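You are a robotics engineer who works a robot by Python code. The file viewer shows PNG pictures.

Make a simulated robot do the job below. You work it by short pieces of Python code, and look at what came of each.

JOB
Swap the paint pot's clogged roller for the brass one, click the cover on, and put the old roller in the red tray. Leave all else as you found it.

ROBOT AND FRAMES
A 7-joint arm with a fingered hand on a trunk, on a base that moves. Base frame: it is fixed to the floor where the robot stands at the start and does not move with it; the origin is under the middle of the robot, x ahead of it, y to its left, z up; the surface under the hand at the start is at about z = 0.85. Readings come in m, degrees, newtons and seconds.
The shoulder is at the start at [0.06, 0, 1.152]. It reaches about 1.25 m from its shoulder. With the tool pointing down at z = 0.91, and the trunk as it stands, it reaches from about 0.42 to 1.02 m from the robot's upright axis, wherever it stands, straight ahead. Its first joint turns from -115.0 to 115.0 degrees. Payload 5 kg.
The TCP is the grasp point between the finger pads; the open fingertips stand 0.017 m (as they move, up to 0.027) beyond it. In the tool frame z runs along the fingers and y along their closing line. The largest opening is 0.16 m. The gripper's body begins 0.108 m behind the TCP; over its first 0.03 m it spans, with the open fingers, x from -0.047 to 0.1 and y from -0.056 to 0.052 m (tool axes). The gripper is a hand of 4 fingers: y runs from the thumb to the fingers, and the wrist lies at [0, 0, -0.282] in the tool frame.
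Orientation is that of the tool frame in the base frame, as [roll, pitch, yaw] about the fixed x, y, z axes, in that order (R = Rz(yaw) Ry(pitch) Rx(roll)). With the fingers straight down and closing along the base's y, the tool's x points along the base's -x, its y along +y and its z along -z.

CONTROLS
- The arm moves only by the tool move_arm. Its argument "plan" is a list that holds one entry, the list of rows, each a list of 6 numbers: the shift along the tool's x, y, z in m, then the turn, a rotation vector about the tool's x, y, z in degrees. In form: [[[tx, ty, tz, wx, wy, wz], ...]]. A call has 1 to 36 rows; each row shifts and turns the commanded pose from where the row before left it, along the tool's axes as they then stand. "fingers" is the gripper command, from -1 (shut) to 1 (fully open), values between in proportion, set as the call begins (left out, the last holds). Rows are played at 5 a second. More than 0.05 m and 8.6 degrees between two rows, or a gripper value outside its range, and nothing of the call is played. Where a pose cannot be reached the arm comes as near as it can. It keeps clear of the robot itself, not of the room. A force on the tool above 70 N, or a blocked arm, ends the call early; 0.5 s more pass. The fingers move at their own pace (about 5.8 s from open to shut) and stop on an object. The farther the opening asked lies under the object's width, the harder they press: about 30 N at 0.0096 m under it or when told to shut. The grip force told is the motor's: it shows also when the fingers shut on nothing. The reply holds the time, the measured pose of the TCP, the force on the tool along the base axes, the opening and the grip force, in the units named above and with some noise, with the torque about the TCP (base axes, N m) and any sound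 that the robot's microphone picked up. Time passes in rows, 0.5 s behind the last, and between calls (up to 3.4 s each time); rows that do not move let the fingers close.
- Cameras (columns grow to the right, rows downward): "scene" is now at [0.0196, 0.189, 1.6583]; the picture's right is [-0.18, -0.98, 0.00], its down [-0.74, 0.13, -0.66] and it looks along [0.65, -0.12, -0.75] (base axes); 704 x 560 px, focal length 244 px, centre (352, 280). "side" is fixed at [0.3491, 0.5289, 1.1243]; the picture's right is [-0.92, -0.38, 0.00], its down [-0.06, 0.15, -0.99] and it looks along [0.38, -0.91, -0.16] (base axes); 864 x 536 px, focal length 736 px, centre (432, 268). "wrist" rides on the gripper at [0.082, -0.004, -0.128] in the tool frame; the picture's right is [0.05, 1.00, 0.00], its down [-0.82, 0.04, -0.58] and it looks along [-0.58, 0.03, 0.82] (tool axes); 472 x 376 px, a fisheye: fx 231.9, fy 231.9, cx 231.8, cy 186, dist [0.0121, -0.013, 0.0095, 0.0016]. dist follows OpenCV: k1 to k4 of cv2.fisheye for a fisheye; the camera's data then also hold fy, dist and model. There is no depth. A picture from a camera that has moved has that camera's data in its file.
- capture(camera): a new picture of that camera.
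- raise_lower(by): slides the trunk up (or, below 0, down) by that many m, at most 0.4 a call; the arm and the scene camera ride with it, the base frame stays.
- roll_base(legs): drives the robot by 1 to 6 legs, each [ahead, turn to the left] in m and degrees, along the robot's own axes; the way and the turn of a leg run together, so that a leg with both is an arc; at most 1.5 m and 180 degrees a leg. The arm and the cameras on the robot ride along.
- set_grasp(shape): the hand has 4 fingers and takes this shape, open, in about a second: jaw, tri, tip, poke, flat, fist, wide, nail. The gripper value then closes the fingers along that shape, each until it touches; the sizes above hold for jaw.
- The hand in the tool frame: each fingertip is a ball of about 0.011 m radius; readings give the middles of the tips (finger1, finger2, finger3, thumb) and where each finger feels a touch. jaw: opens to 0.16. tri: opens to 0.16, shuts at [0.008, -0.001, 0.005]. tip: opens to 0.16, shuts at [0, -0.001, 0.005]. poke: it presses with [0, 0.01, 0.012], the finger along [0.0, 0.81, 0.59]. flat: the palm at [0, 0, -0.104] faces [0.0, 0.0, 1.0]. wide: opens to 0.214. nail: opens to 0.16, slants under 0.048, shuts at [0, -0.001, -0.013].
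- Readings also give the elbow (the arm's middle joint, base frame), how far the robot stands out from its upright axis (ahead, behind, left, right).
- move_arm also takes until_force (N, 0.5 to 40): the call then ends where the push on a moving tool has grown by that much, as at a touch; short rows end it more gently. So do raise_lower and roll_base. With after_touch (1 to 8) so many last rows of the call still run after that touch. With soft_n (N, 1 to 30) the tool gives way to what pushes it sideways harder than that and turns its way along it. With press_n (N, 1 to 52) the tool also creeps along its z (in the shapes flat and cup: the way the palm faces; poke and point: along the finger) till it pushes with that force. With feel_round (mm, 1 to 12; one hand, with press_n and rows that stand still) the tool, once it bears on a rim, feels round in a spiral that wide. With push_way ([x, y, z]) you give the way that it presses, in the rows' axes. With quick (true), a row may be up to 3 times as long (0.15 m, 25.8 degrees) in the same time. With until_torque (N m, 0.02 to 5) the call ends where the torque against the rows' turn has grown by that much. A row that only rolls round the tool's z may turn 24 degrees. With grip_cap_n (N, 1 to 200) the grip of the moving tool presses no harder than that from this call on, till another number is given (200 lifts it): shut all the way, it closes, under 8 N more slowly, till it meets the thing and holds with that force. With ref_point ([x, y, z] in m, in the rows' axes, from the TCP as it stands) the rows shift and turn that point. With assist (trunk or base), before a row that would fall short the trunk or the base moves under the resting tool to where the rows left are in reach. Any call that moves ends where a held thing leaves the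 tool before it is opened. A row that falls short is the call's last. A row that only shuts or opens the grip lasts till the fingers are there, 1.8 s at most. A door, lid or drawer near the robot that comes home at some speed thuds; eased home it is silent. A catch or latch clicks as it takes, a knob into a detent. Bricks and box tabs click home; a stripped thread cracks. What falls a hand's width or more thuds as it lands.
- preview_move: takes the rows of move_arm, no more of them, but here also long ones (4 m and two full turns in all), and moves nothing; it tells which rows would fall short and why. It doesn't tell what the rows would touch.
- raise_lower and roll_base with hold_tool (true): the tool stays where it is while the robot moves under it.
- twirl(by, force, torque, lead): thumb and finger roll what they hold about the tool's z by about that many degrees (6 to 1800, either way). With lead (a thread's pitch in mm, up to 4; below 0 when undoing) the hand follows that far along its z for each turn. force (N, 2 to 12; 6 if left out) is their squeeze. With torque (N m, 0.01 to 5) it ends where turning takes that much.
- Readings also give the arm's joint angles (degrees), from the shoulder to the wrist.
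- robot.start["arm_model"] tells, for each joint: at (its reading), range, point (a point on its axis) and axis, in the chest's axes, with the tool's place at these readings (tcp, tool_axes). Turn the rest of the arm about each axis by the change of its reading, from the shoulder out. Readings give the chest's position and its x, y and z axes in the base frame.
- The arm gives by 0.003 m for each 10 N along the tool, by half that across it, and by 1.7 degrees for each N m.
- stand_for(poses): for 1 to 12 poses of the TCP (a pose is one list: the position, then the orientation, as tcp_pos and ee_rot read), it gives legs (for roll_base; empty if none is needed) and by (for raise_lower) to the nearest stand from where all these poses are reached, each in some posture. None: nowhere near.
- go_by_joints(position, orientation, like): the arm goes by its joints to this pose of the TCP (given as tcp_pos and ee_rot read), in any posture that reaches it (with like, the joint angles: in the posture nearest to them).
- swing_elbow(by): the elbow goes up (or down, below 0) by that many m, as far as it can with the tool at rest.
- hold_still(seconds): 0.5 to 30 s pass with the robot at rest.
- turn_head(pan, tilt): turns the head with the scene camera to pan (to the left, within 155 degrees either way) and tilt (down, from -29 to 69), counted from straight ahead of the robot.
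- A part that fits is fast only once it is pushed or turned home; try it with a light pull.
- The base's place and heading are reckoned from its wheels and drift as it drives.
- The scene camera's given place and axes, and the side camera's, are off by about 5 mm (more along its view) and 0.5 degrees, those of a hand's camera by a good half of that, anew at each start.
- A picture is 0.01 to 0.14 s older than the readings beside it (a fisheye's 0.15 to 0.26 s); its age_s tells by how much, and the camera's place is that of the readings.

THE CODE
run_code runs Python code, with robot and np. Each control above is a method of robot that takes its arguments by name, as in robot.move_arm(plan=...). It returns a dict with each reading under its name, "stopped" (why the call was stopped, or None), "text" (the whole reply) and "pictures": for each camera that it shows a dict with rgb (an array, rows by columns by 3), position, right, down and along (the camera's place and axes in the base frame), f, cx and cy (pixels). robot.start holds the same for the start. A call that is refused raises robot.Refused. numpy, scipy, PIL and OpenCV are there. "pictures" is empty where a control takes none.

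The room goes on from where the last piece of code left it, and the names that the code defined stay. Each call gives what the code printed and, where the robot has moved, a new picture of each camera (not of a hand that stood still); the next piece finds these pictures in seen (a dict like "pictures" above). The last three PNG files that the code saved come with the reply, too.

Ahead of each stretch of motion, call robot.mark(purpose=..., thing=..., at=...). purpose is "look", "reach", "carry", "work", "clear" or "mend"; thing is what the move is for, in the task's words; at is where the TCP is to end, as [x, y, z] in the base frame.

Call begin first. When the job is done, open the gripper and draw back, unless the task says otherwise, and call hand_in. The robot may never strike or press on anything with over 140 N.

Request:
begin()

```text
The code runs in /workdir/runs/start0.
time_s: 0.0
tcp_pos: [0.683, -0.1114, 1.0704]
ee_rot: [179.9, 0.0, 180.0]
contact_force: [-0.4, 0.4, -0.3]
wrist_torque: [-0.03, 0.01, 0.0]
width: 0.1599
gripper_force: 0.1
shape: jaw
fingertips: [[0.0302, 0.0908, 0.0072], [0.0005, 0.0905, 0.007], [-0.0303, 0.0899, 0.0072], [-0.0002, -0.0921, 0.0037]]
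joint angles: [28.6, 25.1, 23.6, 103.1, -12.0, 54.3, -89.9]
elbow: [0.2843, -0.1022, 1.5891]
trunk travel left (down, up): [-0.507, 0.483]
robot x, y, heading: [-0.0008, 0.0009, -0.1]
stands out: [0.737, 0.31, 0.35, 0.35]
chest position: [0.0004, -0.0006, 1.152]
chest axes: [[1.0, 0.0, -0.0001], [0.0, 1.0, 0.0], [0.0001, 0.0, 1.0]]
head pan, tilt: [-10.1, 48.5]
at 0 s; pictures: scene, wrist, side
```

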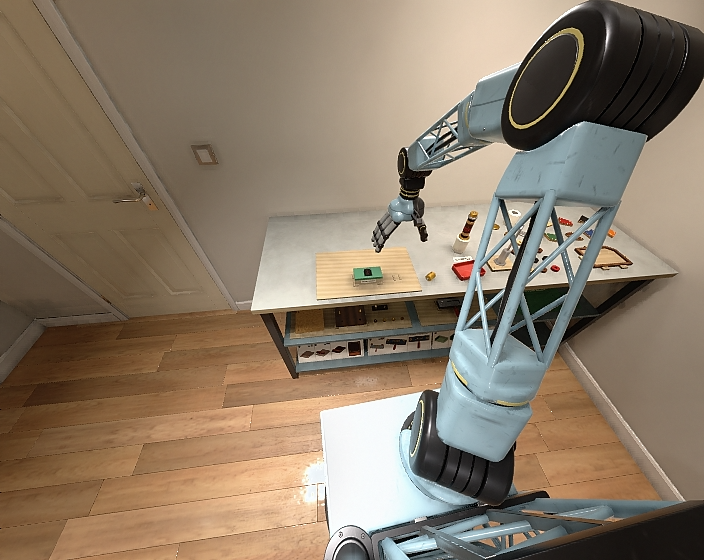

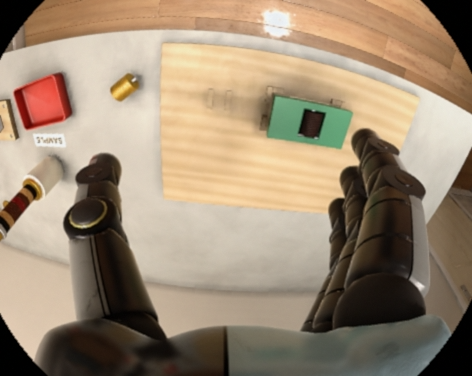

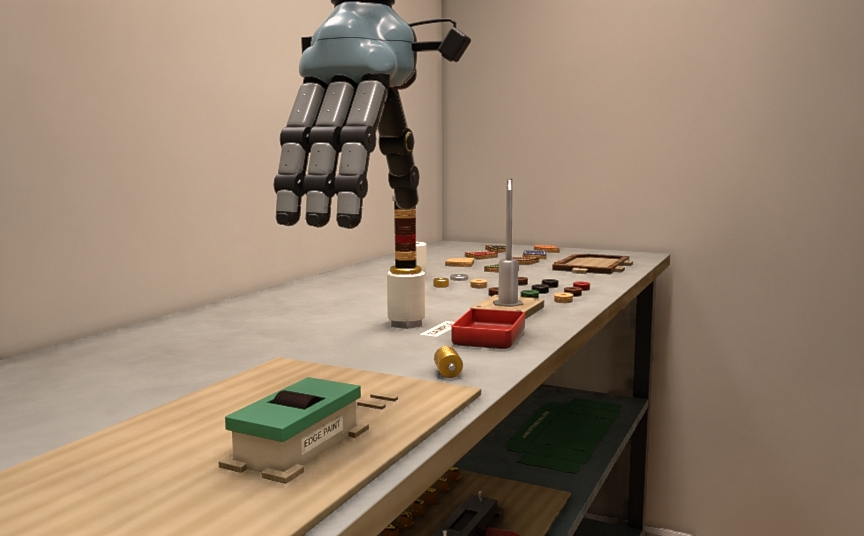

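```python
from PIL import Image
import cv2
print(robot.start.keys())
P=robot.start['pictures']
for k,v in P.items():
    print(k,{a:b for a,b in v.items() if a!='rgb'})
def crop(p,box,s,name):
    im=Image.fromarray(p['rgb'] if isinstance(p,dict) else p).crop(box); im=im.resize((int(im.width*s),int(im.height*s)),Image.BICUBIC); im.save(name)
crop(P['side'],(200,340,490,500),5,'a.png')
crop(P['wrist'],(180,60,380,170),7,'b.png')
crop(P['scene'],(330,240,490,300),8,'c.png')
print(robot.start['arm_model'])
```

```text
dict_keys(['stopped', 'text', 'time_s', 'tcp_pos', 'ee_rot', 'contact_force', 'wrist_torque', 'width', 'gripper_force', 'shape', 'fingertips', 'joint angles', 'elbow', 'trunk travel left (down, up)', 'robot x, y, heading', 'stands out', 'chest position', 'chest axes', 'head pan, tilt', 'pictures', 'arm_model'])
scene {'position': array([0.0196, 0.189 , 1.6583]), 'right': array([-0.1761, -0.9844,  0.    ]), 'down': array([-0.737 ,  0.1319, -0.6629]), 'along': array([ 0.6525, -0.1168, -0.7487]), 'f': 243.5, 'cx': 352.0, 'cy': 280.0, 'age_s': 0.082}
wrist {'position': array([ 0.6036, -0.1144,  1.199 ]), 'right': array([-5.210e-02,  9.987e-01, -4.000e-04]), 'down': array([0.8158, 0.0428, 0.5767]), 'along': array([ 0.576 ,  0.0298, -0.8169]), 'f': 231.9, 'cx': 231.8, 'cy': 186.0, 'fy': 231.9, 'dist': array([ 0.0121, -0.013 ,  0.0095,  0.0016]), 'model': 'fisheye', 'age_s': 0.199}
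side {'position': array([0.3491, 0.5289, 1.1243]), 'right': array([-0.9245, -0.3811,  0.    ]), 'down': array([-0.0624,  0.1514, -0.9865]), 'along': array([ 0.376 , -0.9121, -0.1637]), 'f': 736.3, 'cx': 432.0, 'cy': 268.0, 'age_s': 0.097}
{'at': [28.55, 25.06, 23.61, 103.13, -12.0, 54.27, -89.87], 'range': [[-112.0, 112.0], [-18.0, 155.0], [-147.0, 147.0], [2.0, 147.0], [-164.0, 164.0], [-115.0, 115.0], [-172.0, 172.0]], 'point': [[0.0599, 0.0, -0.0999], [0.0599, 0.0, 0.0001], [0.1156, -0.0303, 0.1358], [0.2853, -0.103, 0.4356], [0.4298, -0.1116, 0.3838], [0.6842, -0.1109, 0.2009], [0.6842, -0.1108, 0.1309]], 'axis': [[0.0001, 0.0, -1.0], [0.4779, 0.8784, 0.0], [0.3719, -0.2024, 0.9059], [0.1192, 0.9783, 0.1696], [0.812, 0.0023, -0.5837], [-0.0022, 1.0, 0.0008], [0.0003, 0.0008, -1.0]], 'slides': [False, False, False, False, False, False, False], 'tcp': [0.6843, -0.1106, -0.0808], 'tool_axes': [[-1.0, 0.0, -0.0003], [0.0, 1.0, 0.0008], [0.0003, 0.0008, -1.0]]}
at 0 s; pictures: a.png, b.png, c.png
```

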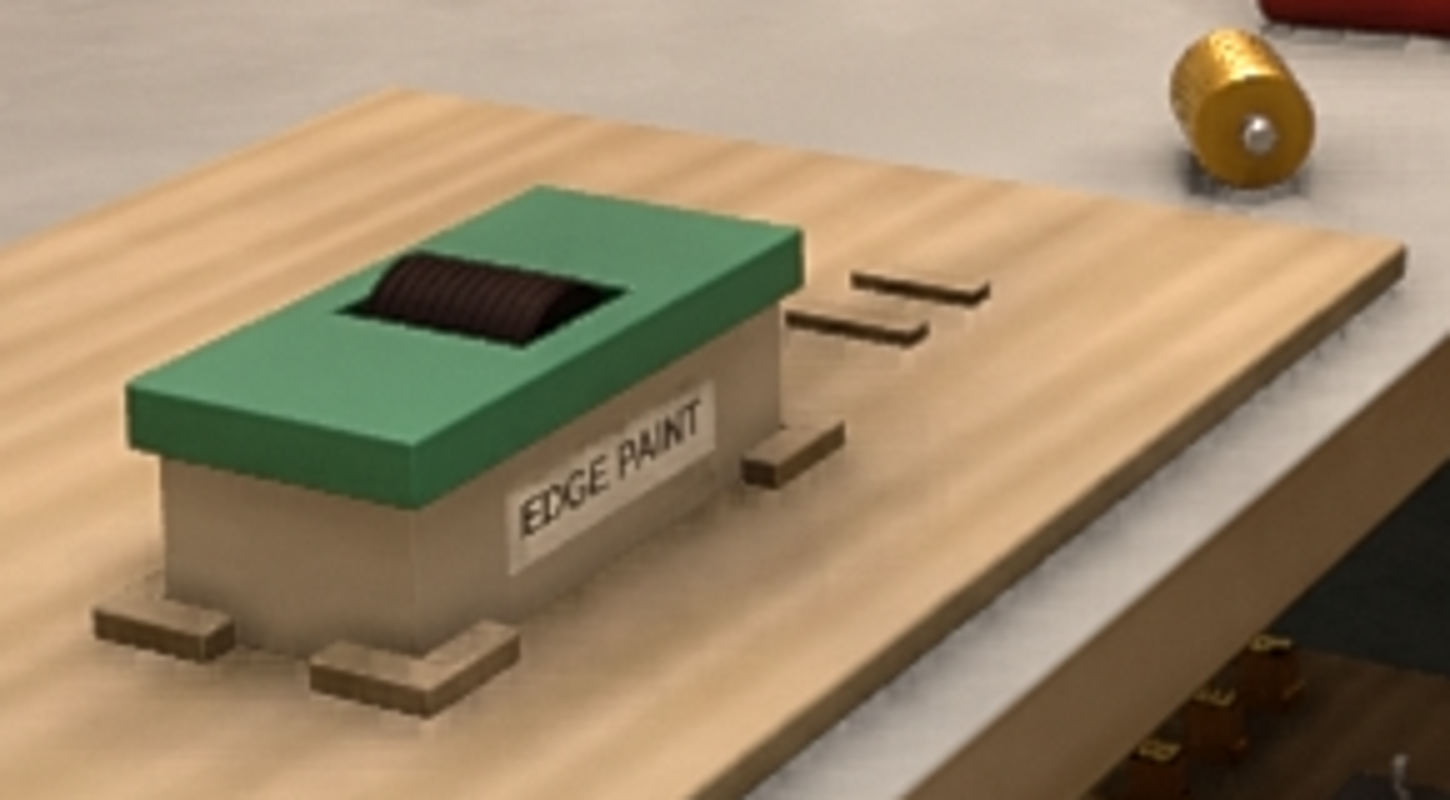

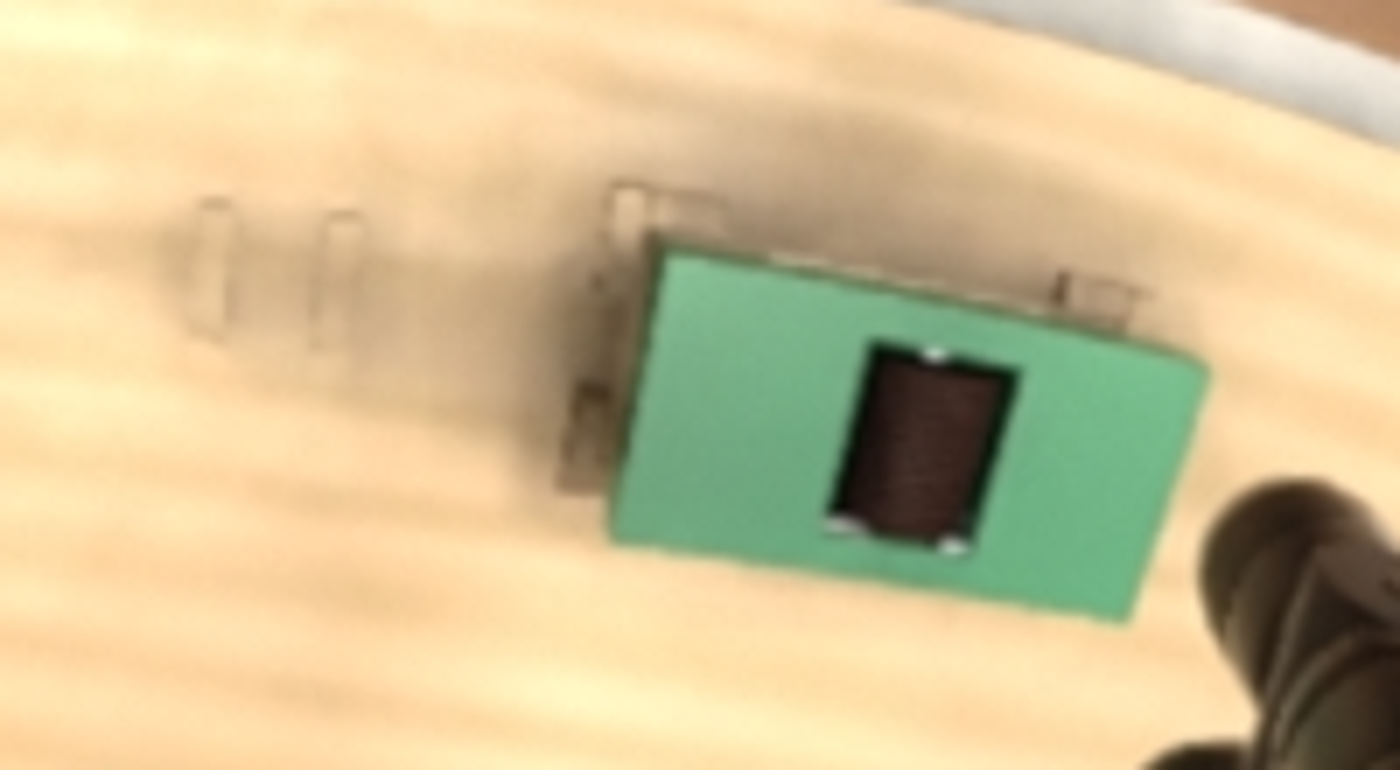

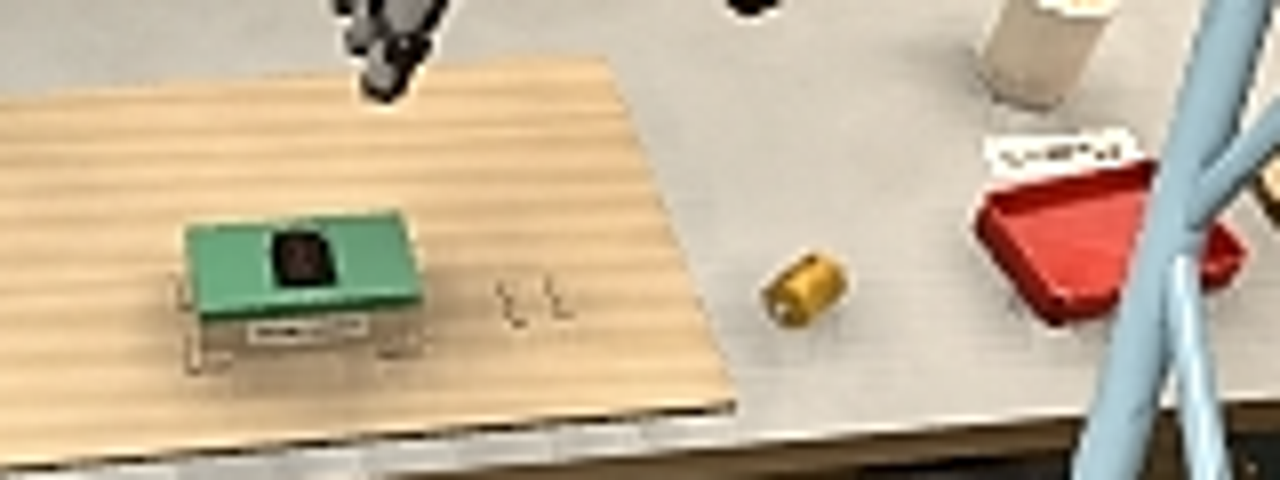

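```python
from scipy.spatial.transform import Rotation as Rot
from scipy.optimize import least_squares
np.set_printoptions(precision=4,suppress=True)
def Rc(p): return np.array([p['right'],p['down'],p['along']]).T
def ray(p,uv):
    u,v=uv
    if p.get('model')=='fisheye':
        x=(u-p['cx'])/p['f']; y=(v-p['cy'])/p['fy']; td=np.hypot(x,y); k=p['dist']; t=td
        for i in range(20): t=td/(1+k[0]*t**2+k[1]*t**4+k[2]*t**6+k[3]*t**8)
        d=np.array([x/td*np.sin(t),y/td*np.sin(t),np.cos(t)])
    else: d=np.array([(u-p['cx'])/p['f'],(v-p['cy'])/p['f'],1])
    d=Rc(p)@d; return np.array(p['position']),d/np.linalg.norm(d)
def proj(p,X):
    X=np.atleast_2d(X); c=(X-np.array(p['position']))@Rc(p)
    if p.get('model')=='fisheye':
        r=np.hypot(c[:,0],c[:,1]); t=np.arctan2(r,c[:,2]); k=p['dist']; td=t*(1+k[0]*t**2+k[1]*t**4+k[2]*t**6+k[3]*t**8)
        return np.c_[p['cx']+p['f']*td*c[:,0]/r,p['cy']+p['fy']*td*c[:,1]/r]
    return np.c_[p['cx']+p['f']*c[:,0]/c[:,2],p['cy']+p['f']*c[:,1]/c[:,2]]
def onz(p,uv,z):
    o,d=ray(p,uv); return o+d*(z-o[2])/d[2]
def tri(*obs):
    A=np.zeros((3,3));b=np.zeros(3);rs=[ray(p,uv) for p,uv in obs]
    for o,d in rs:
        M=np.eye(3)-np.outer(d,d);A+=M;b+=M@o
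    X=np.linalg.solve(A,b)
    return X,np.array([np.linalg.norm(np.cross(X-o,d)) for o,d in rs])
def avg(cam,n=6):
    ps=[robot.capture(camera=cam)['pictures'][cam] for i in range(n)]
    p=dict(ps[-1]); p['rgb']=np.mean([q['rgb'] for q in ps],0).round().astype(np.uint8)
    for k in ['position','right','down','along']: p[k]=np.mean([q[k] for q in ps],0)
    return p
S=lambda x,y:(200+x/5,340+y/5); W=lambda x,y:(180+x/7,60+y/7); C=lambda x,y:(330+x/8,240+y/8)
pts={'near-left':(S(415,443),W(1212,370),C(199,313)),'near-right':(S(803,230),W(668,250),C(424,292)),'far-right':(S(540,184),W(612,540),C(400,211)),'far-left':(S(127,385),W(1130,624),C(185,226)),
'w nl':(S(527,347),W(1022,368),C(277,289)),'w nr':(S(632,291),W(873,341),C(336,285)),'w fl':(S(331,313),W(970,556),C(271,232))}
for k,(s,w,c) in pts.items():
    print(k,tri((P['side'],s),(P['wrist'],w)),tri((P['side'],s),(P['wrist'],w),(P['scene'],c)))
print('board nr',tri((P['side'],S(1405,245)),(P['wrist'],(162,43)),(P['scene'],C(735,400))))
print('board fr',tri((P['side'],S(395,88)),(P['wrist'],(163,200)),(P['scene'],C(605,58))))
print('brass',tri((P['side'],S(1240,108)),(P['wrist'],(124.5,87)),(P['scene'],C(805,290))))
A0={c:avg(c) for c in ['side','wrist','scene']}
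crop(A0['wrist'],(0,50,160,170),8,'a.png')
crop(A0['side'],(400,280,560,390),8,'b.png')
```

```text
near-left (array([0.6734, 0.06  , 0.9035]), array([0.0028, 0.0028])) (array([0.6746, 0.0594, 0.905 ]), array([0.0044, 0.0015, 0.0032]))
near-right (array([ 0.6649, -0.056 ,  0.9034]), array([0.0024, 0.0024])) (array([ 0.6664, -0.0572,  0.9058]), array([0.0046, 0.0017, 0.0043]))
far-right (array([ 0.7241, -0.0598,  0.9042]), array([0.0023, 0.0023])) (array([ 0.7255, -0.0604,  0.9063]), array([0.0044, 0.0012, 0.0043]))
far-left (array([0.7321, 0.0564, 0.9038]), array([0.0029, 0.0029])) (array([0.7339, 0.0557, 0.906 ]), array([0.0055, 0.0012, 0.0051]))
w nl (array([0.6793, 0.0174, 0.904 ]), array([0.0027, 0.0027])) (array([0.6809, 0.0167, 0.9062]), array([0.0051, 0.0011, 0.0046]))
w nr (array([ 0.6777, -0.0144,  0.9037]), array([0.0029, 0.0029])) (array([ 0.6791, -0.0147,  0.9058]), array([0.0051, 0.0012, 0.0042]))
w fl (array([0.7205, 0.0151, 0.9039]), array([0.0028, 0.0028])) (array([0.7221, 0.0131, 0.9062]), array([0.0051, 0.0024, 0.0049]))
board nr (array([ 0.6015, -0.2135,  0.8613]), array([0.0053, 0.002 , 0.0043]))
board fr (array([ 0.8788, -0.2343,  0.8607]), array([0.0047, 0.0033, 0.0021]))
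brass (array([ 0.6635, -0.2745,  0.8685]), array([0.0045, 0.0028, 0.0045]))
at 0 s; pictures: a.png, b.png
```

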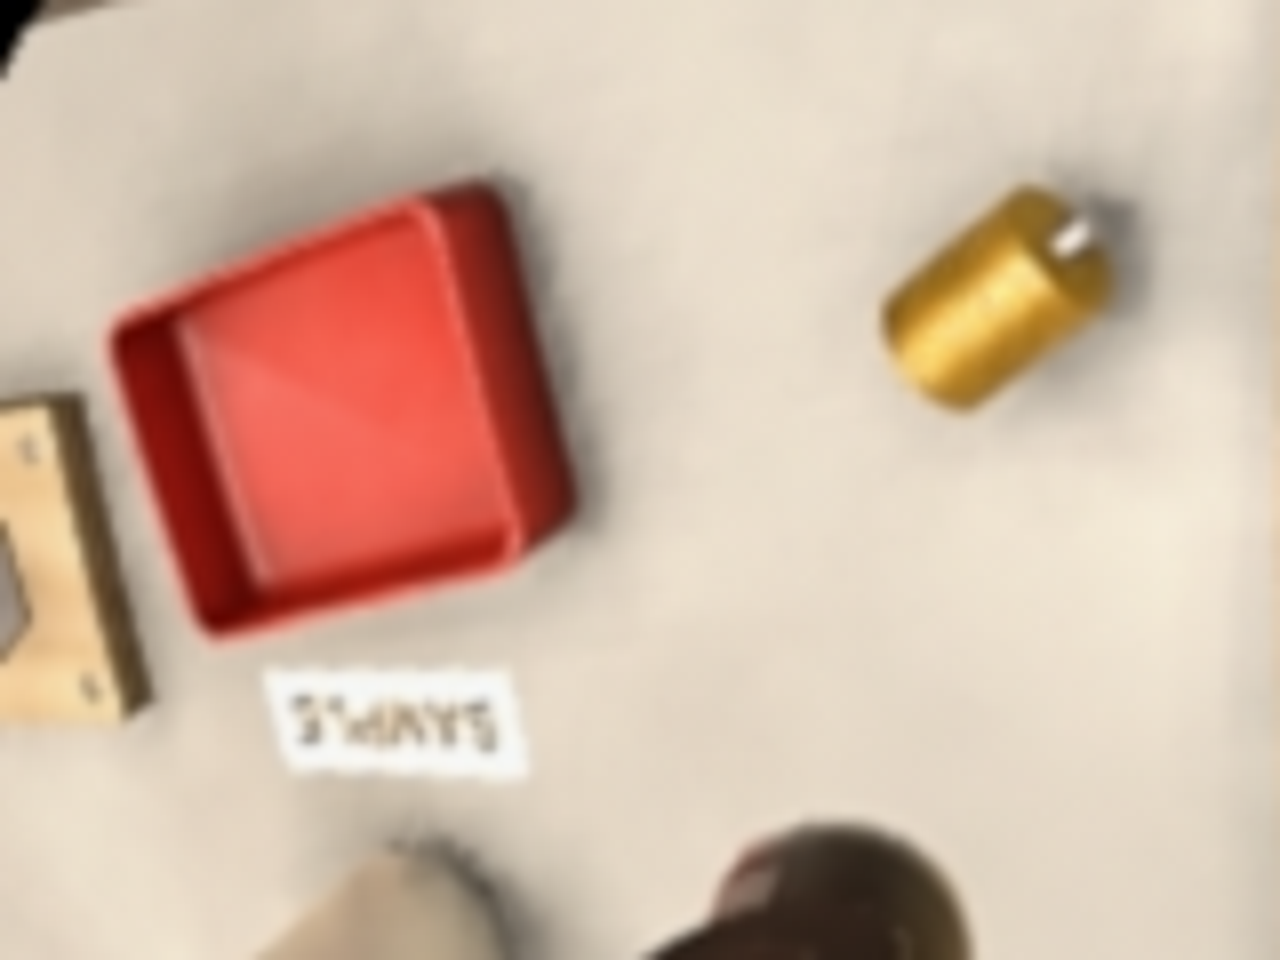

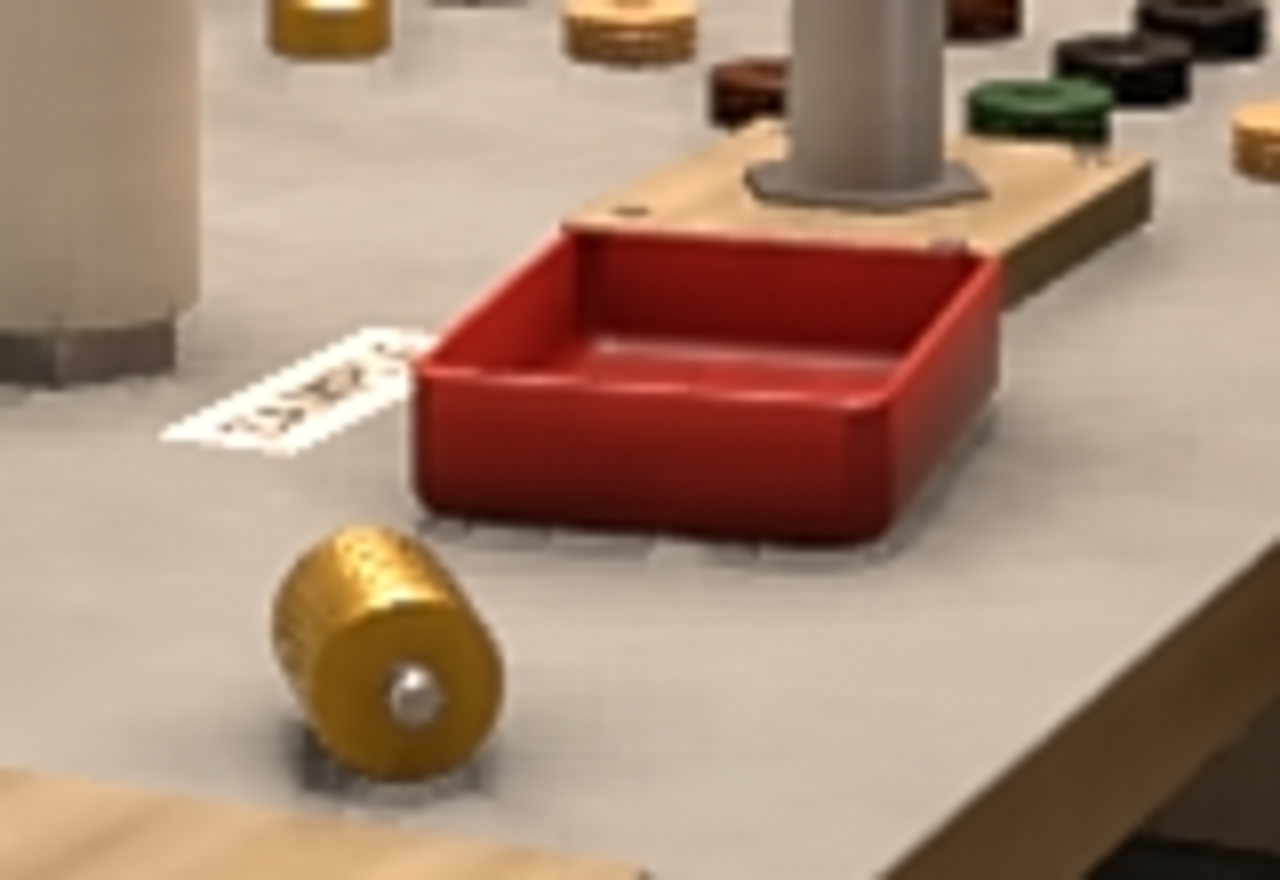

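```python
R0=np.diag([-1.,1,-1])
def RY(yaw): return Rot.from_euler('z',yaw,degrees=True).as_matrix()@R0
def Rof(r): return Rot.from_euler('xyz',r['ee_rot'],degrees=True).as_matrix()
st={'p':np.array(robot.start['tcp_pos']),'R':Rof(robot.start)}
def fv(w): return float(np.clip(2*w/0.16-1,-1,1))
def rows_from(poses):
    p,R=st['p'],st['R'];rows=[]
    for q,Q in poses:
        rows.append([float(a) for a in np.r_[R.T@(q-p),Rot.from_matrix(R.T@Q).as_rotvec(degrees=True)]]);p,R=q,Q
    return rows
def bez(ctrl,R1,n,r0=0,r1=1,ease=True):
    from math import comb
    c=np.array([st['p']]+[np.array(x,float) for x in ctrl]);m=len(c)-1
    tt=np.linspace(0,1,400);B=sum(comb(m,i)*((1-tt)**(m-i)*tt**i)[:,None]*c[i] for i in range(m+1))
    L=np.r_[0,np.cumsum(np.linalg.norm(np.diff(B,axis=0),axis=1))]+1e-9*tt;L/=L[-1]
    rv=Rot.from_matrix(R1@st['R'].T).as_rotvec();out=[]
    for k in range(1,n+1):
        t=k/n;s=(0.3*t+0.7*(3*t*t-2*t**3)) if ease else t
        q=np.array([np.interp(s,L,B[:,j]) for j in range(3)])
        u=np.clip((t-r0)/(r1-r0),0,1);u=0.5*u+0.5*(3*u*u-2*u**3)
        out.append((q,Rot.from_rotvec(rv*u).as_matrix()@st['R']))
    return out
def show(r):
    print('\n'.join(l for l in r['text'].split('\n') if not l.startswith(('chest','head','stands','trunk','robot x','elbow'))))
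def go(poses,**kw):
    global last
    r=robot.move_arm(plan=[rows_from(poses)],**kw);last=r
    if r['stopped'] or 'press_n' in kw or 'soft_n' in kw: st['p']=np.array(r['tcp_pos']);st['R']=Rof(r)
    else: st['p'],st['R']=poses[-1]
    print('stopped',r['stopped'],'cmd',st['p']);show(r);return r
tgt=[0.699,0.0,0.96]
ps=bez([[0.699,0,1.03],tgt],RY(-93.8),16,0,0.95)
print(robot.preview_move(plan=[rows_from(ps)])['text'])
robot.mark(purpose='reach',thing='paint pot cover',at=[0.699,0.0,0.903])
r=go(ps,fingers=fv(0.09))
A1={c:avg(c) for c in ['side','wrist','scene']}
crop(A1['wrist'],(0,0,472,376),3,'a.png')
```

```text
every row is in reach
fingertips at the last pose, as now bent (base frame): [[0.792, 0.025, 0.953], [0.79, -0.005, 0.953], [0.788, -0.035, 0.953], [0.609, 0.007, 0.956]]
stopped None cmd [0.699 0.    0.96 ]
time_s: 3.6
tcp_pos: [0.7016, 0.0018, 0.9612]
ee_rot: [-179.7, 0.2, 86.2]
contact_force: [-0.1, 0.1, 0.2]
wrist_torque: [-0.02, -0.01, -0.02]
width: 0.0884
gripper_force: 0.0
shape: jaw
fingertips: [[0.0298, 0.0557, 0.0058], [0.0, 0.0549, 0.0055], [-0.0301, 0.0554, 0.0059], [-0.0003, -0.0572, 0.0038]]
joint angles: [1.5, 31.8, 2.1, 105.8, -1.9, 42.6, 5.4]
joints allow a turn about the tool's z of: [220.0, -230.0]
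at 4 s; pictures: scene, wrist, side, a.png
```

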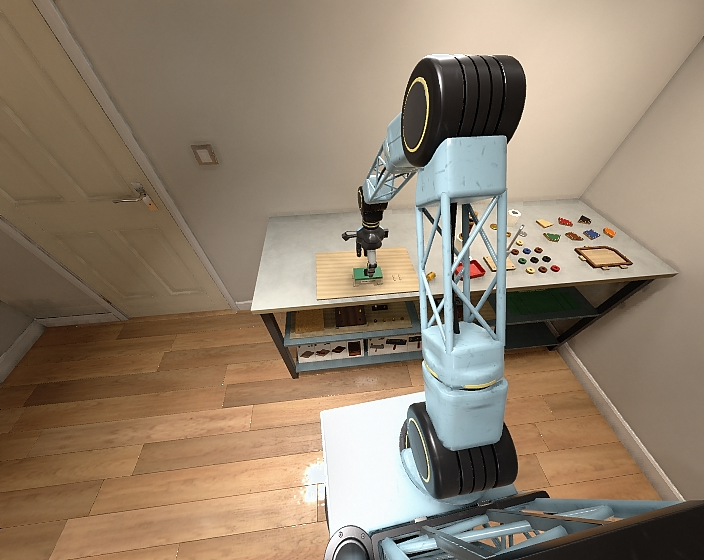

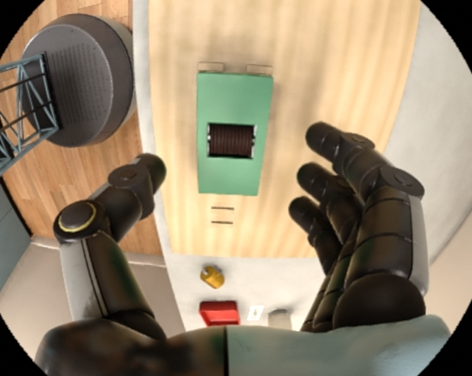

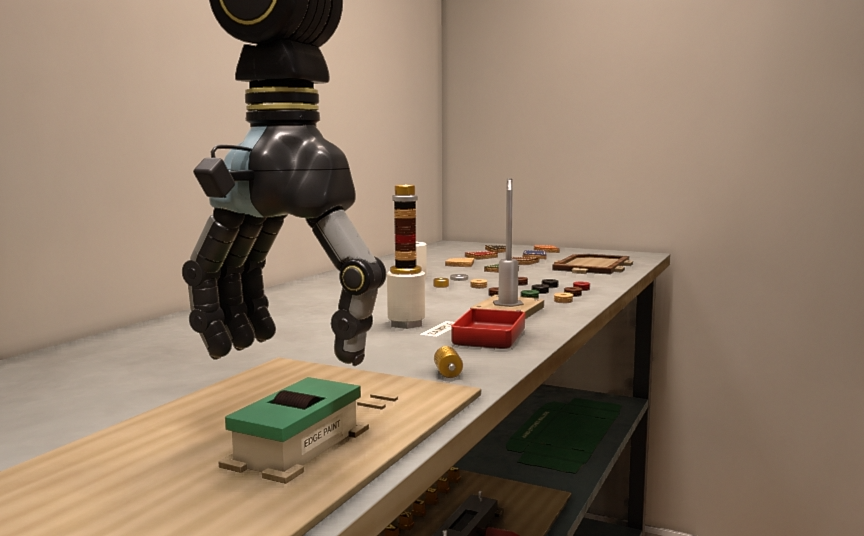

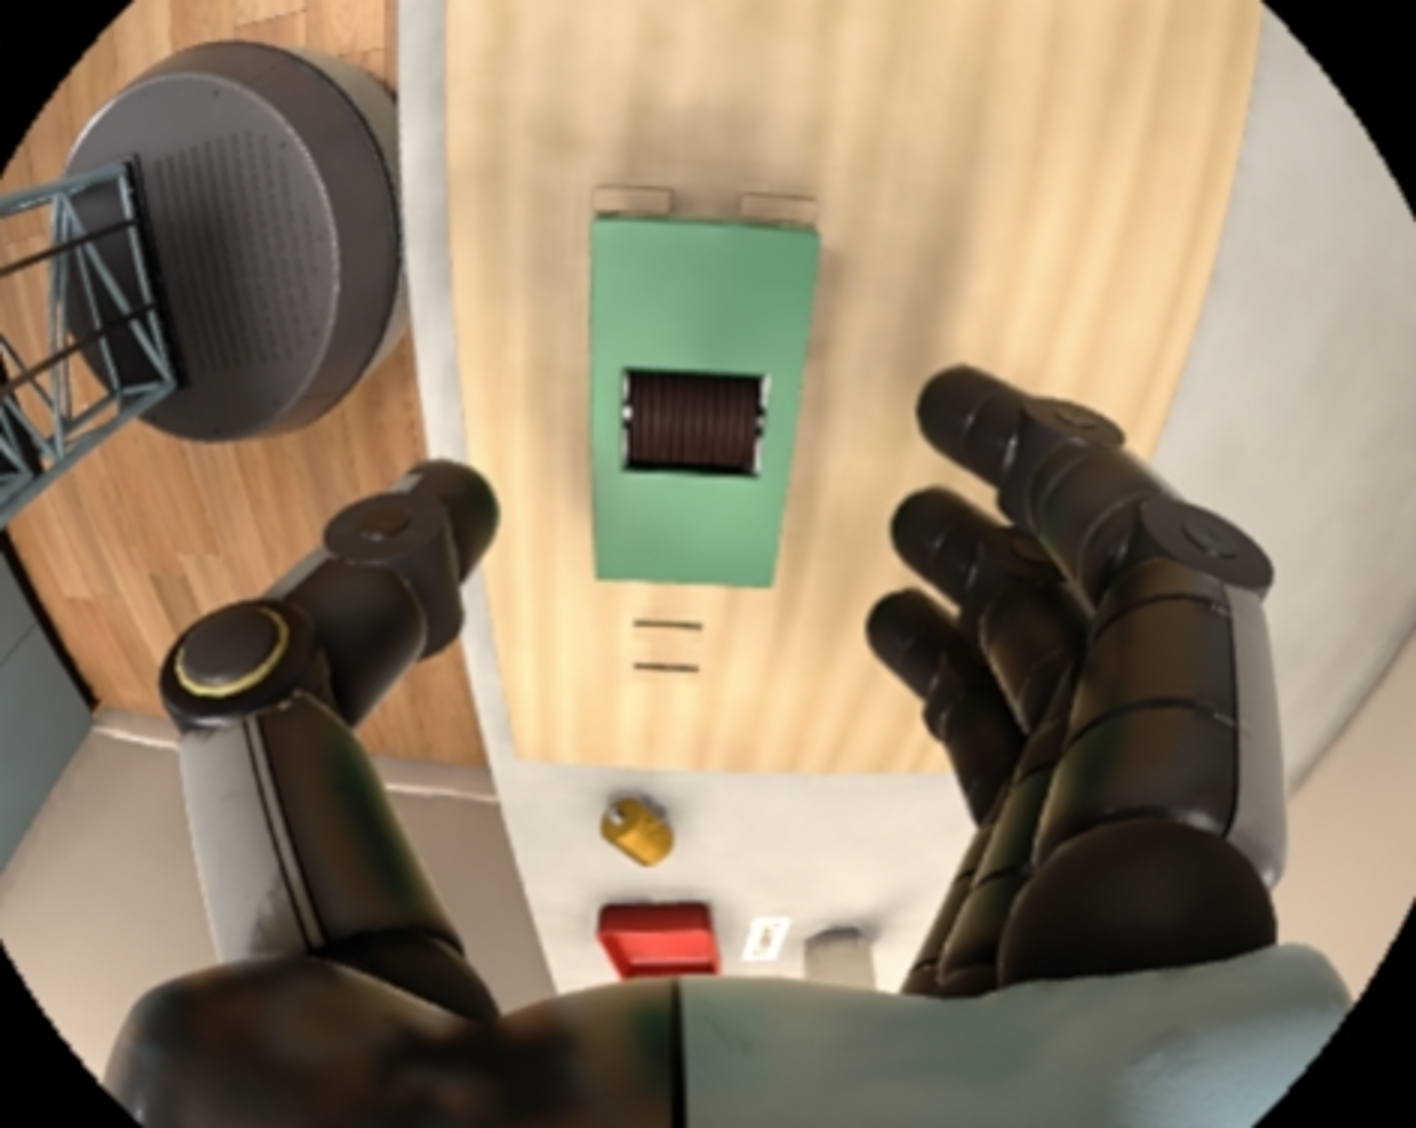

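```python
r=robot.capture(camera='wrist');print(r.keys());print(r['text'])
def avg(cam,n=6):
    rs=[robot.capture(camera=cam) for i in range(n)];ps=[r['pictures'][cam] for r in rs]
    p=dict(ps[-1]); p['rgb']=np.mean([q['rgb'] for q in ps],0).round().astype(np.uint8)
    for k in ['position','right','down','along']: p[k]=np.mean([q[k] for q in ps],0)
    p['pstd']=np.std([q['position'] for q in ps],0)
    if 'tcp_pos' in rs[0]:
        p['tcp']=np.mean([r['tcp_pos'] for r in rs],0);p['R']=Rot.from_matrix([Rof(r) for r in rs]).mean().as_matrix();p['tips']=np.mean([r['fingertips'] for r in rs],0)
    return p
w=avg('wrist',10);print({k:v for k,v in w.items() if k!='rgb'})
def over(p,X,box,s,name,lines=None):
    im=np.array(Image.fromarray(p['rgb']).crop(box).resize((int((box[2]-box[0])*s),int((box[3]-box[1])*s)),Image.BICUBIC))
    if X is not None:
        for u,v in proj(p,X): cv2.drawMarker(im,(int((u-box[0])*s),int((v-box[1])*s)),(255,0,255),cv2.MARKER_CROSS,12,1)
    for L in lines or []:
        uv=((proj(p,L)-box[:2])*s).astype(np.int32);cv2.polylines(im,[uv],False,(0,255,255),1)
    Image.fromarray(im).save(name)
tips=np.array(last['fingertips'])@Rof(last).T+np.array(last['tcp_pos'])
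over(A1['side'],tips,(180,290,400,490),6,'a.png')
crop(w,(170,50,300,230),7,'b.png')
over(w,tips,(110,100,360,240),5,'c.png')
```

```text
dict_keys(['stopped', 'text', 'taken', 'pictures'])
taken
{'position': array([0.7031, 0.0836, 1.0873]), 'right': array([ 0.9999, -0.0139, -0.0028]), 'down': array([-0.0097, -0.8141,  0.5807]), 'along': array([-0.0103, -0.5806, -0.8141]), 'f': 231.9, 'cx': 231.8, 'cy': 186.0, 'fy': 231.9, 'dist': array([ 0.0121, -0.013 ,  0.0095,  0.0016]), 'model': 'fisheye', 'age_s': 0.205, 'pstd': array([0., 0., 0.])}
at 4 s; pictures: a.png, b.png, c.png
```

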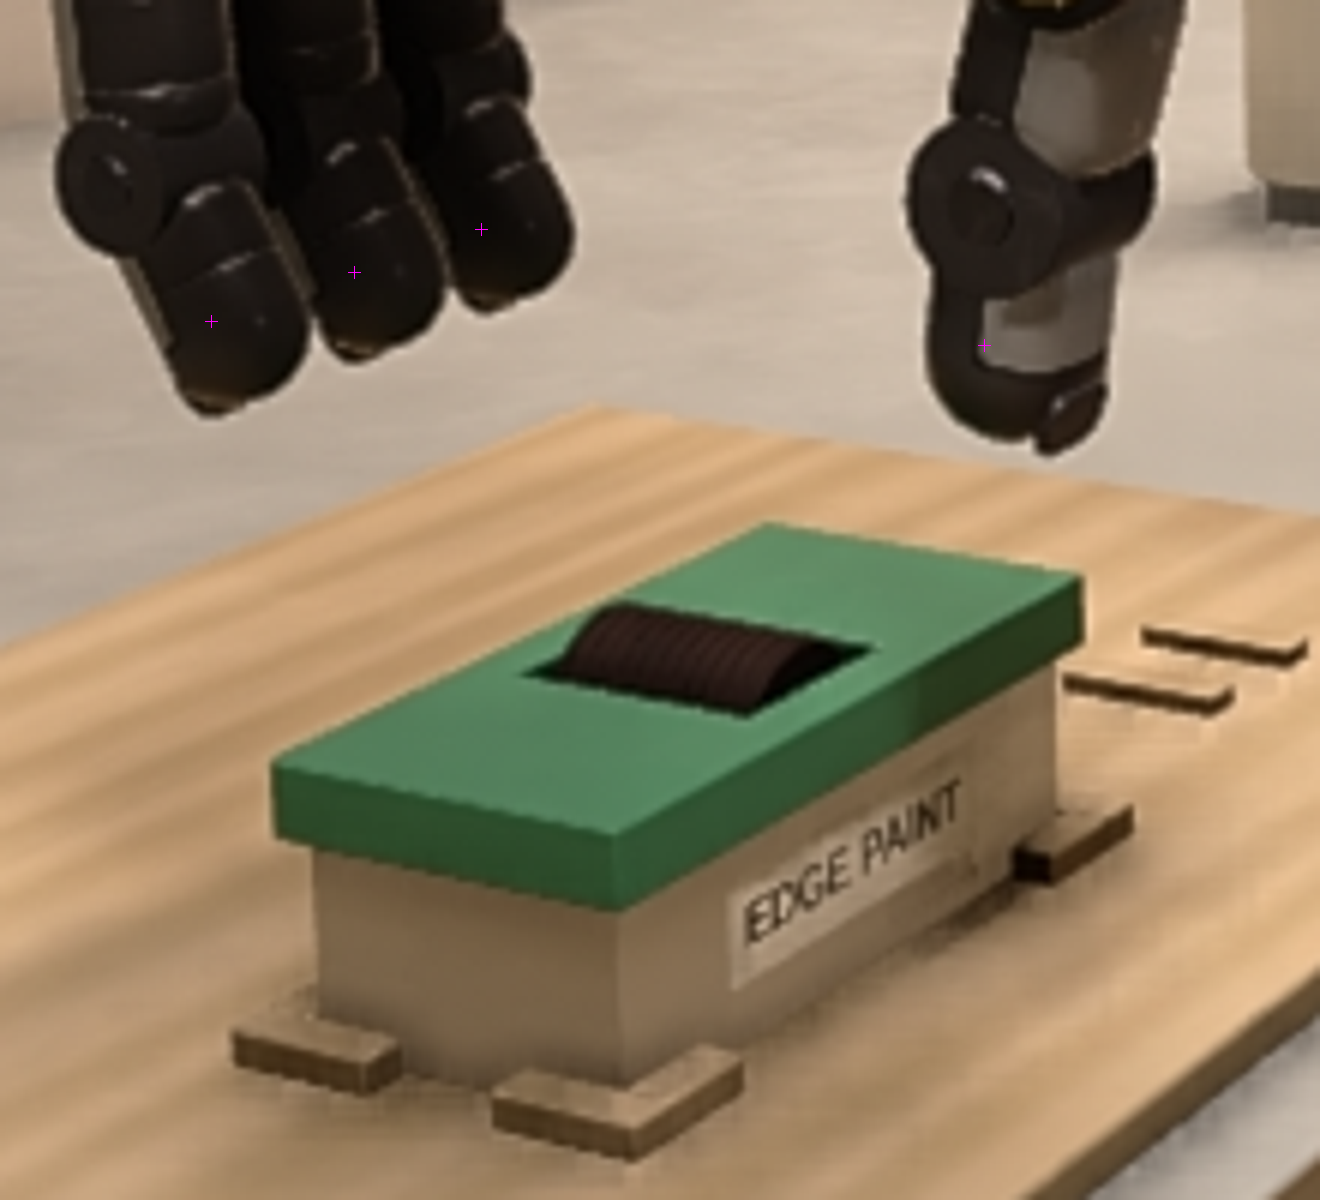

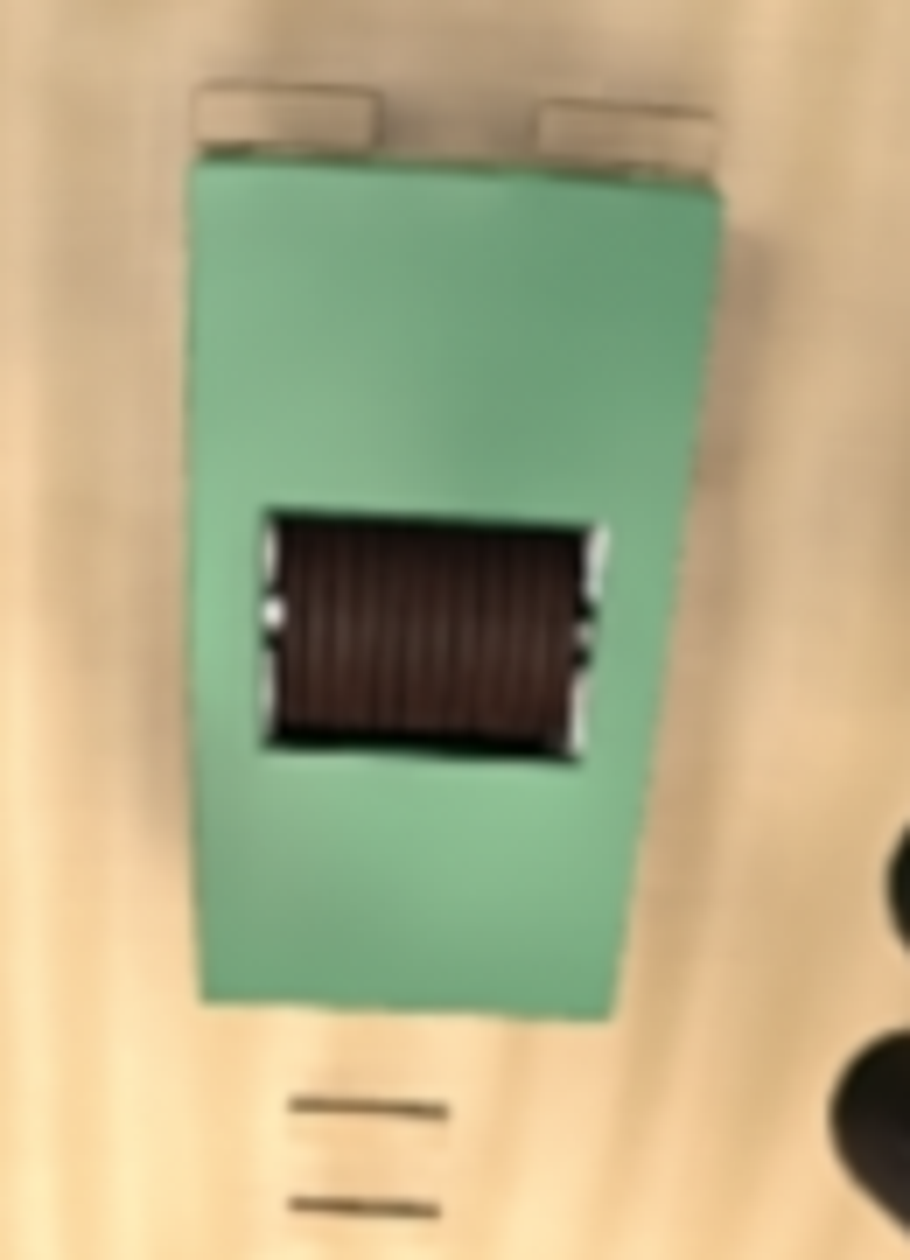

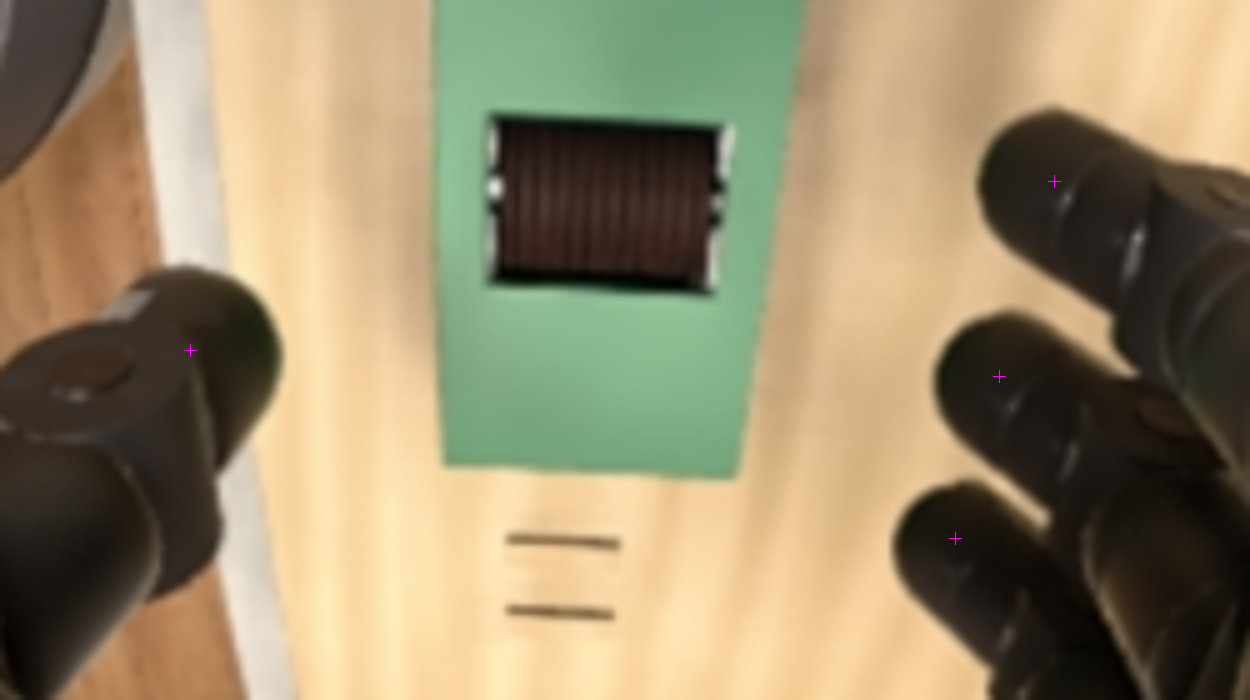

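```python
W1=lambda x,y:(170+x/7,50+y/7); S1=lambda x,y:(180+x/6,290+y/6)
obs={'nl':(W(1212,370),W1(190,166),S1(619,835)),'nr':(W(668,250),W1(201,1001),S1(1084,576)),'fr':(W(612,540),W1(612,1023),S1(768,520)),'fl':(W(1130,624),W1(724,196),S1(271,763)),
'wnl':(W(1022,368),W1(260,507),S1(750,717)),'wnr':(W(873,341),W1(262,750),S1(878,649)),'wfl':(W(970,556),W1(610,524),S1(517,676))}
for k,(a,b,c) in obs.items(): print(k,tri((P['wrist'],a),(w,b)),onz(w,b,0.902))
def adj(p,d):
    q=dict(p);R=Rc(p);q['position']=np.array(p['position'])+R@d[:3];R2=R@Rot.from_rotvec(d[3:6]).as_matrix()
    q['right'],q['down'],q['along']=R2.T;return q
def Rz(a): return Rot.from_euler('z',a,degrees=True).as_matrix()
def model(x):
    cx,cy,cz,yaw,a,b,c,d=x[:8]
    L=np.array([[-a,b,0],[-a,-b,0],[a,-b,0],[a,b,0],[-c,d,0],[-c,-d,0],[c,d,0]])
    return L@Rz(yaw).T+[cx,cy,cz]
O=np.array(list(obs.values()))
tipS=np.array([S1(238,333),S1(377,285),S1(510,238),S1(1012,355)])
tipW=np.array([(110+x/5,100+y/5) for x,y in [(1052,185),(1002,380),(956,545),(197,352)]])
def res(x):
    X=model(x);dw=x[8:14];ds=x[14:20]
    return np.r_[(proj(adj(adj(P['wrist'],x[20:26]),dw),X)-O[:,0]).ravel()/.5,(proj(adj(w,dw),X)-O[:,1]).ravel()/.5,(proj(adj(P['side'],ds),X)-O[:,2]).ravel()/.5,
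      (proj(adj(P['side'],ds),tips)-tipS).ravel()/1.2,(proj(adj(w,dw),tips)-tipW).ravel()/1.2,
      dw[:3]/.002,dw[3:]/.005,ds[:3]/.005,ds[3:]/.009,x[20:23]/.0007,x[23:26]/.002]
f=least_squares(res,np.r_[.7,0,.903,-4,.03,.058,.02,.015,np.zeros(18)],x_scale='jac');print(f.x,f.cost)
DS=f.x[14:20];DW=f.x[8:14];cov=f.x[:8]
sd=adj(P['side'],DS)
X=model(f.x)
def zat(p,uv,xy):
    o,d=ray(p,uv);t=np.dot(np.array(xy)-o[:2],d[:2])/np.dot(d[:2],d[:2]);return o+t*d
print('skirt bottom',zat(sd,S1(619,912),X[0,:2]))
print('pot base',zat(sd,S1(622,1115),X[0,:2]+[0.004,-0.004]))
print('board',tri((sd,S(1405,245)),(adj(P['wrist'],DW),(162,43)),(adj(w,DW),(517/3,760/3))))
```

```text
nl (array([0.6756, 0.0599, 0.9063]), array([0.0003, 0.0003])) [0.6753 0.0592 0.902 ]
nr (array([ 0.6673, -0.0552,  0.904 ]), array([0.0003, 0.0003])) [ 0.6672 -0.0568  0.902 ]
fr (array([ 0.7261, -0.059 ,  0.9051]), array([0.0001, 0.0001])) [ 0.7267 -0.0615  0.902 ]
fl (array([0.7336, 0.0561, 0.9075]), array([0.0003, 0.0003])) [0.7349 0.0551 0.902 ]
wnl (array([0.6814, 0.0184, 0.9051]), array([0.0001, 0.0001])) [0.6809 0.0174 0.902 ]
wnr (array([ 0.6797, -0.0138,  0.9063]), array([0.0001, 0.0001])) [ 0.6791 -0.0161  0.902 ]
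wfl (array([0.7226, 0.016 , 0.9056]), array([0., 0.])) [0.723  0.0146 0.902 ]
[ 0.7004  0.0005  0.9037 -3.8889  0.0298  0.0582  0.0207  0.0164 -0.
 -0.0003 -0.0011  0.0005 -0.0019 -0.0025 -0.0025 -0.0039  0.0007 -0.005
 -0.0016  0.0048 -0.     -0.      0.0001  0.     -0.0003 -0.0002] 9.178123735229045
skirt bottom [0.6749 0.0607 0.8927]
pot base [0.6787 0.0566 0.8614]
board (array([ 0.6013, -0.214 ,  0.8582]), array([0.0002, 0.0008, 0.0009]))
at 4 s; pictures: none, as the robot has not moved
```

```python
st['p']=np.array([0.7010,0.0012,0.9604])
RC=RY(-93.9)
G=np.array([0.7004,0.0005,0.9037])
robot.mark(purpose='reach',thing='paint pot cover',at=G.tolist())
r=go(bez([G],RC,7),fingers=fv(0.072))
def stay(n): return [(st['p'].copy(),st['R'].copy())]*n
if not r['stopped'] and abs(r['contact_force'][2])<3:
    r=go(stay(3),fingers=-1,grip_cap_n=25)
A2={c:avg(c,4) for c in ['side','wrist']}
crop(A2['side'],(180,340,400,490),6,'a.png')
crop(A2['wrist'],(130,60,340,280),5,'b.png')
```

```text
stopped None cmd [0.7004 0.0005 0.9037]
time_s: 5.3
tcp_pos: [0.6991, -0.0013, 0.9045]
ee_rot: [-179.7, 0.3, 86.4]
contact_force: [-0.7, -0.5, -0.4]
wrist_torque: [0.03, -0.05, 0.0]
width: 0.071
gripper_force: 0.0
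shape: jaw
fingertips: [[0.0302, 0.046, 0.0062], [0.0003, 0.0458, 0.0063], [-0.0307, 0.0463, 0.0059], [-0.0004, -0.0485, 0.0042]]
joint angles: [1.4, 36.2, 1.8, 107.1, -2.1, 37.0, 5.4]
joints allow a turn about the tool's z of: [220.0, -230.0]
stopped None cmd [0.7004 0.0005 0.9037]
time_s: 6.9
tcp_pos: [0.6994, -0.0016, 0.9027]
ee_rot: [-179.8, 0.3, 86.4]
contact_force: [0.8, -0.1, 0.7]
mean force: [0.37, -0.07, 0.0]
wrist_torque: [0.01, -0.02, 0.0]
width: 0.0542
gripper_force: 24.8
shape: jaw
fingertips: [[0.0289, 0.0387, 0.006], [0.0006, 0.0384, 0.0062], [-0.0294, 0.0373, 0.0056], [-0.0003, -0.0389, 0.0043]]
touch: [[0.0305, 0.0304, 0.0061], [0.0, 0.0291, 0.0058], [-0.0298, 0.0302, 0.0066], [0.0001, -0.0298, 0.0039]]
joint angles: [1.4, 36.2, 1.8, 107.1, -2.1, 36.8, 5.4]
joints allow a turn about the tool's z of: [220.0, -230.0]
at 7 s; pictures: scene, wrist, side, a.png, b.png
```

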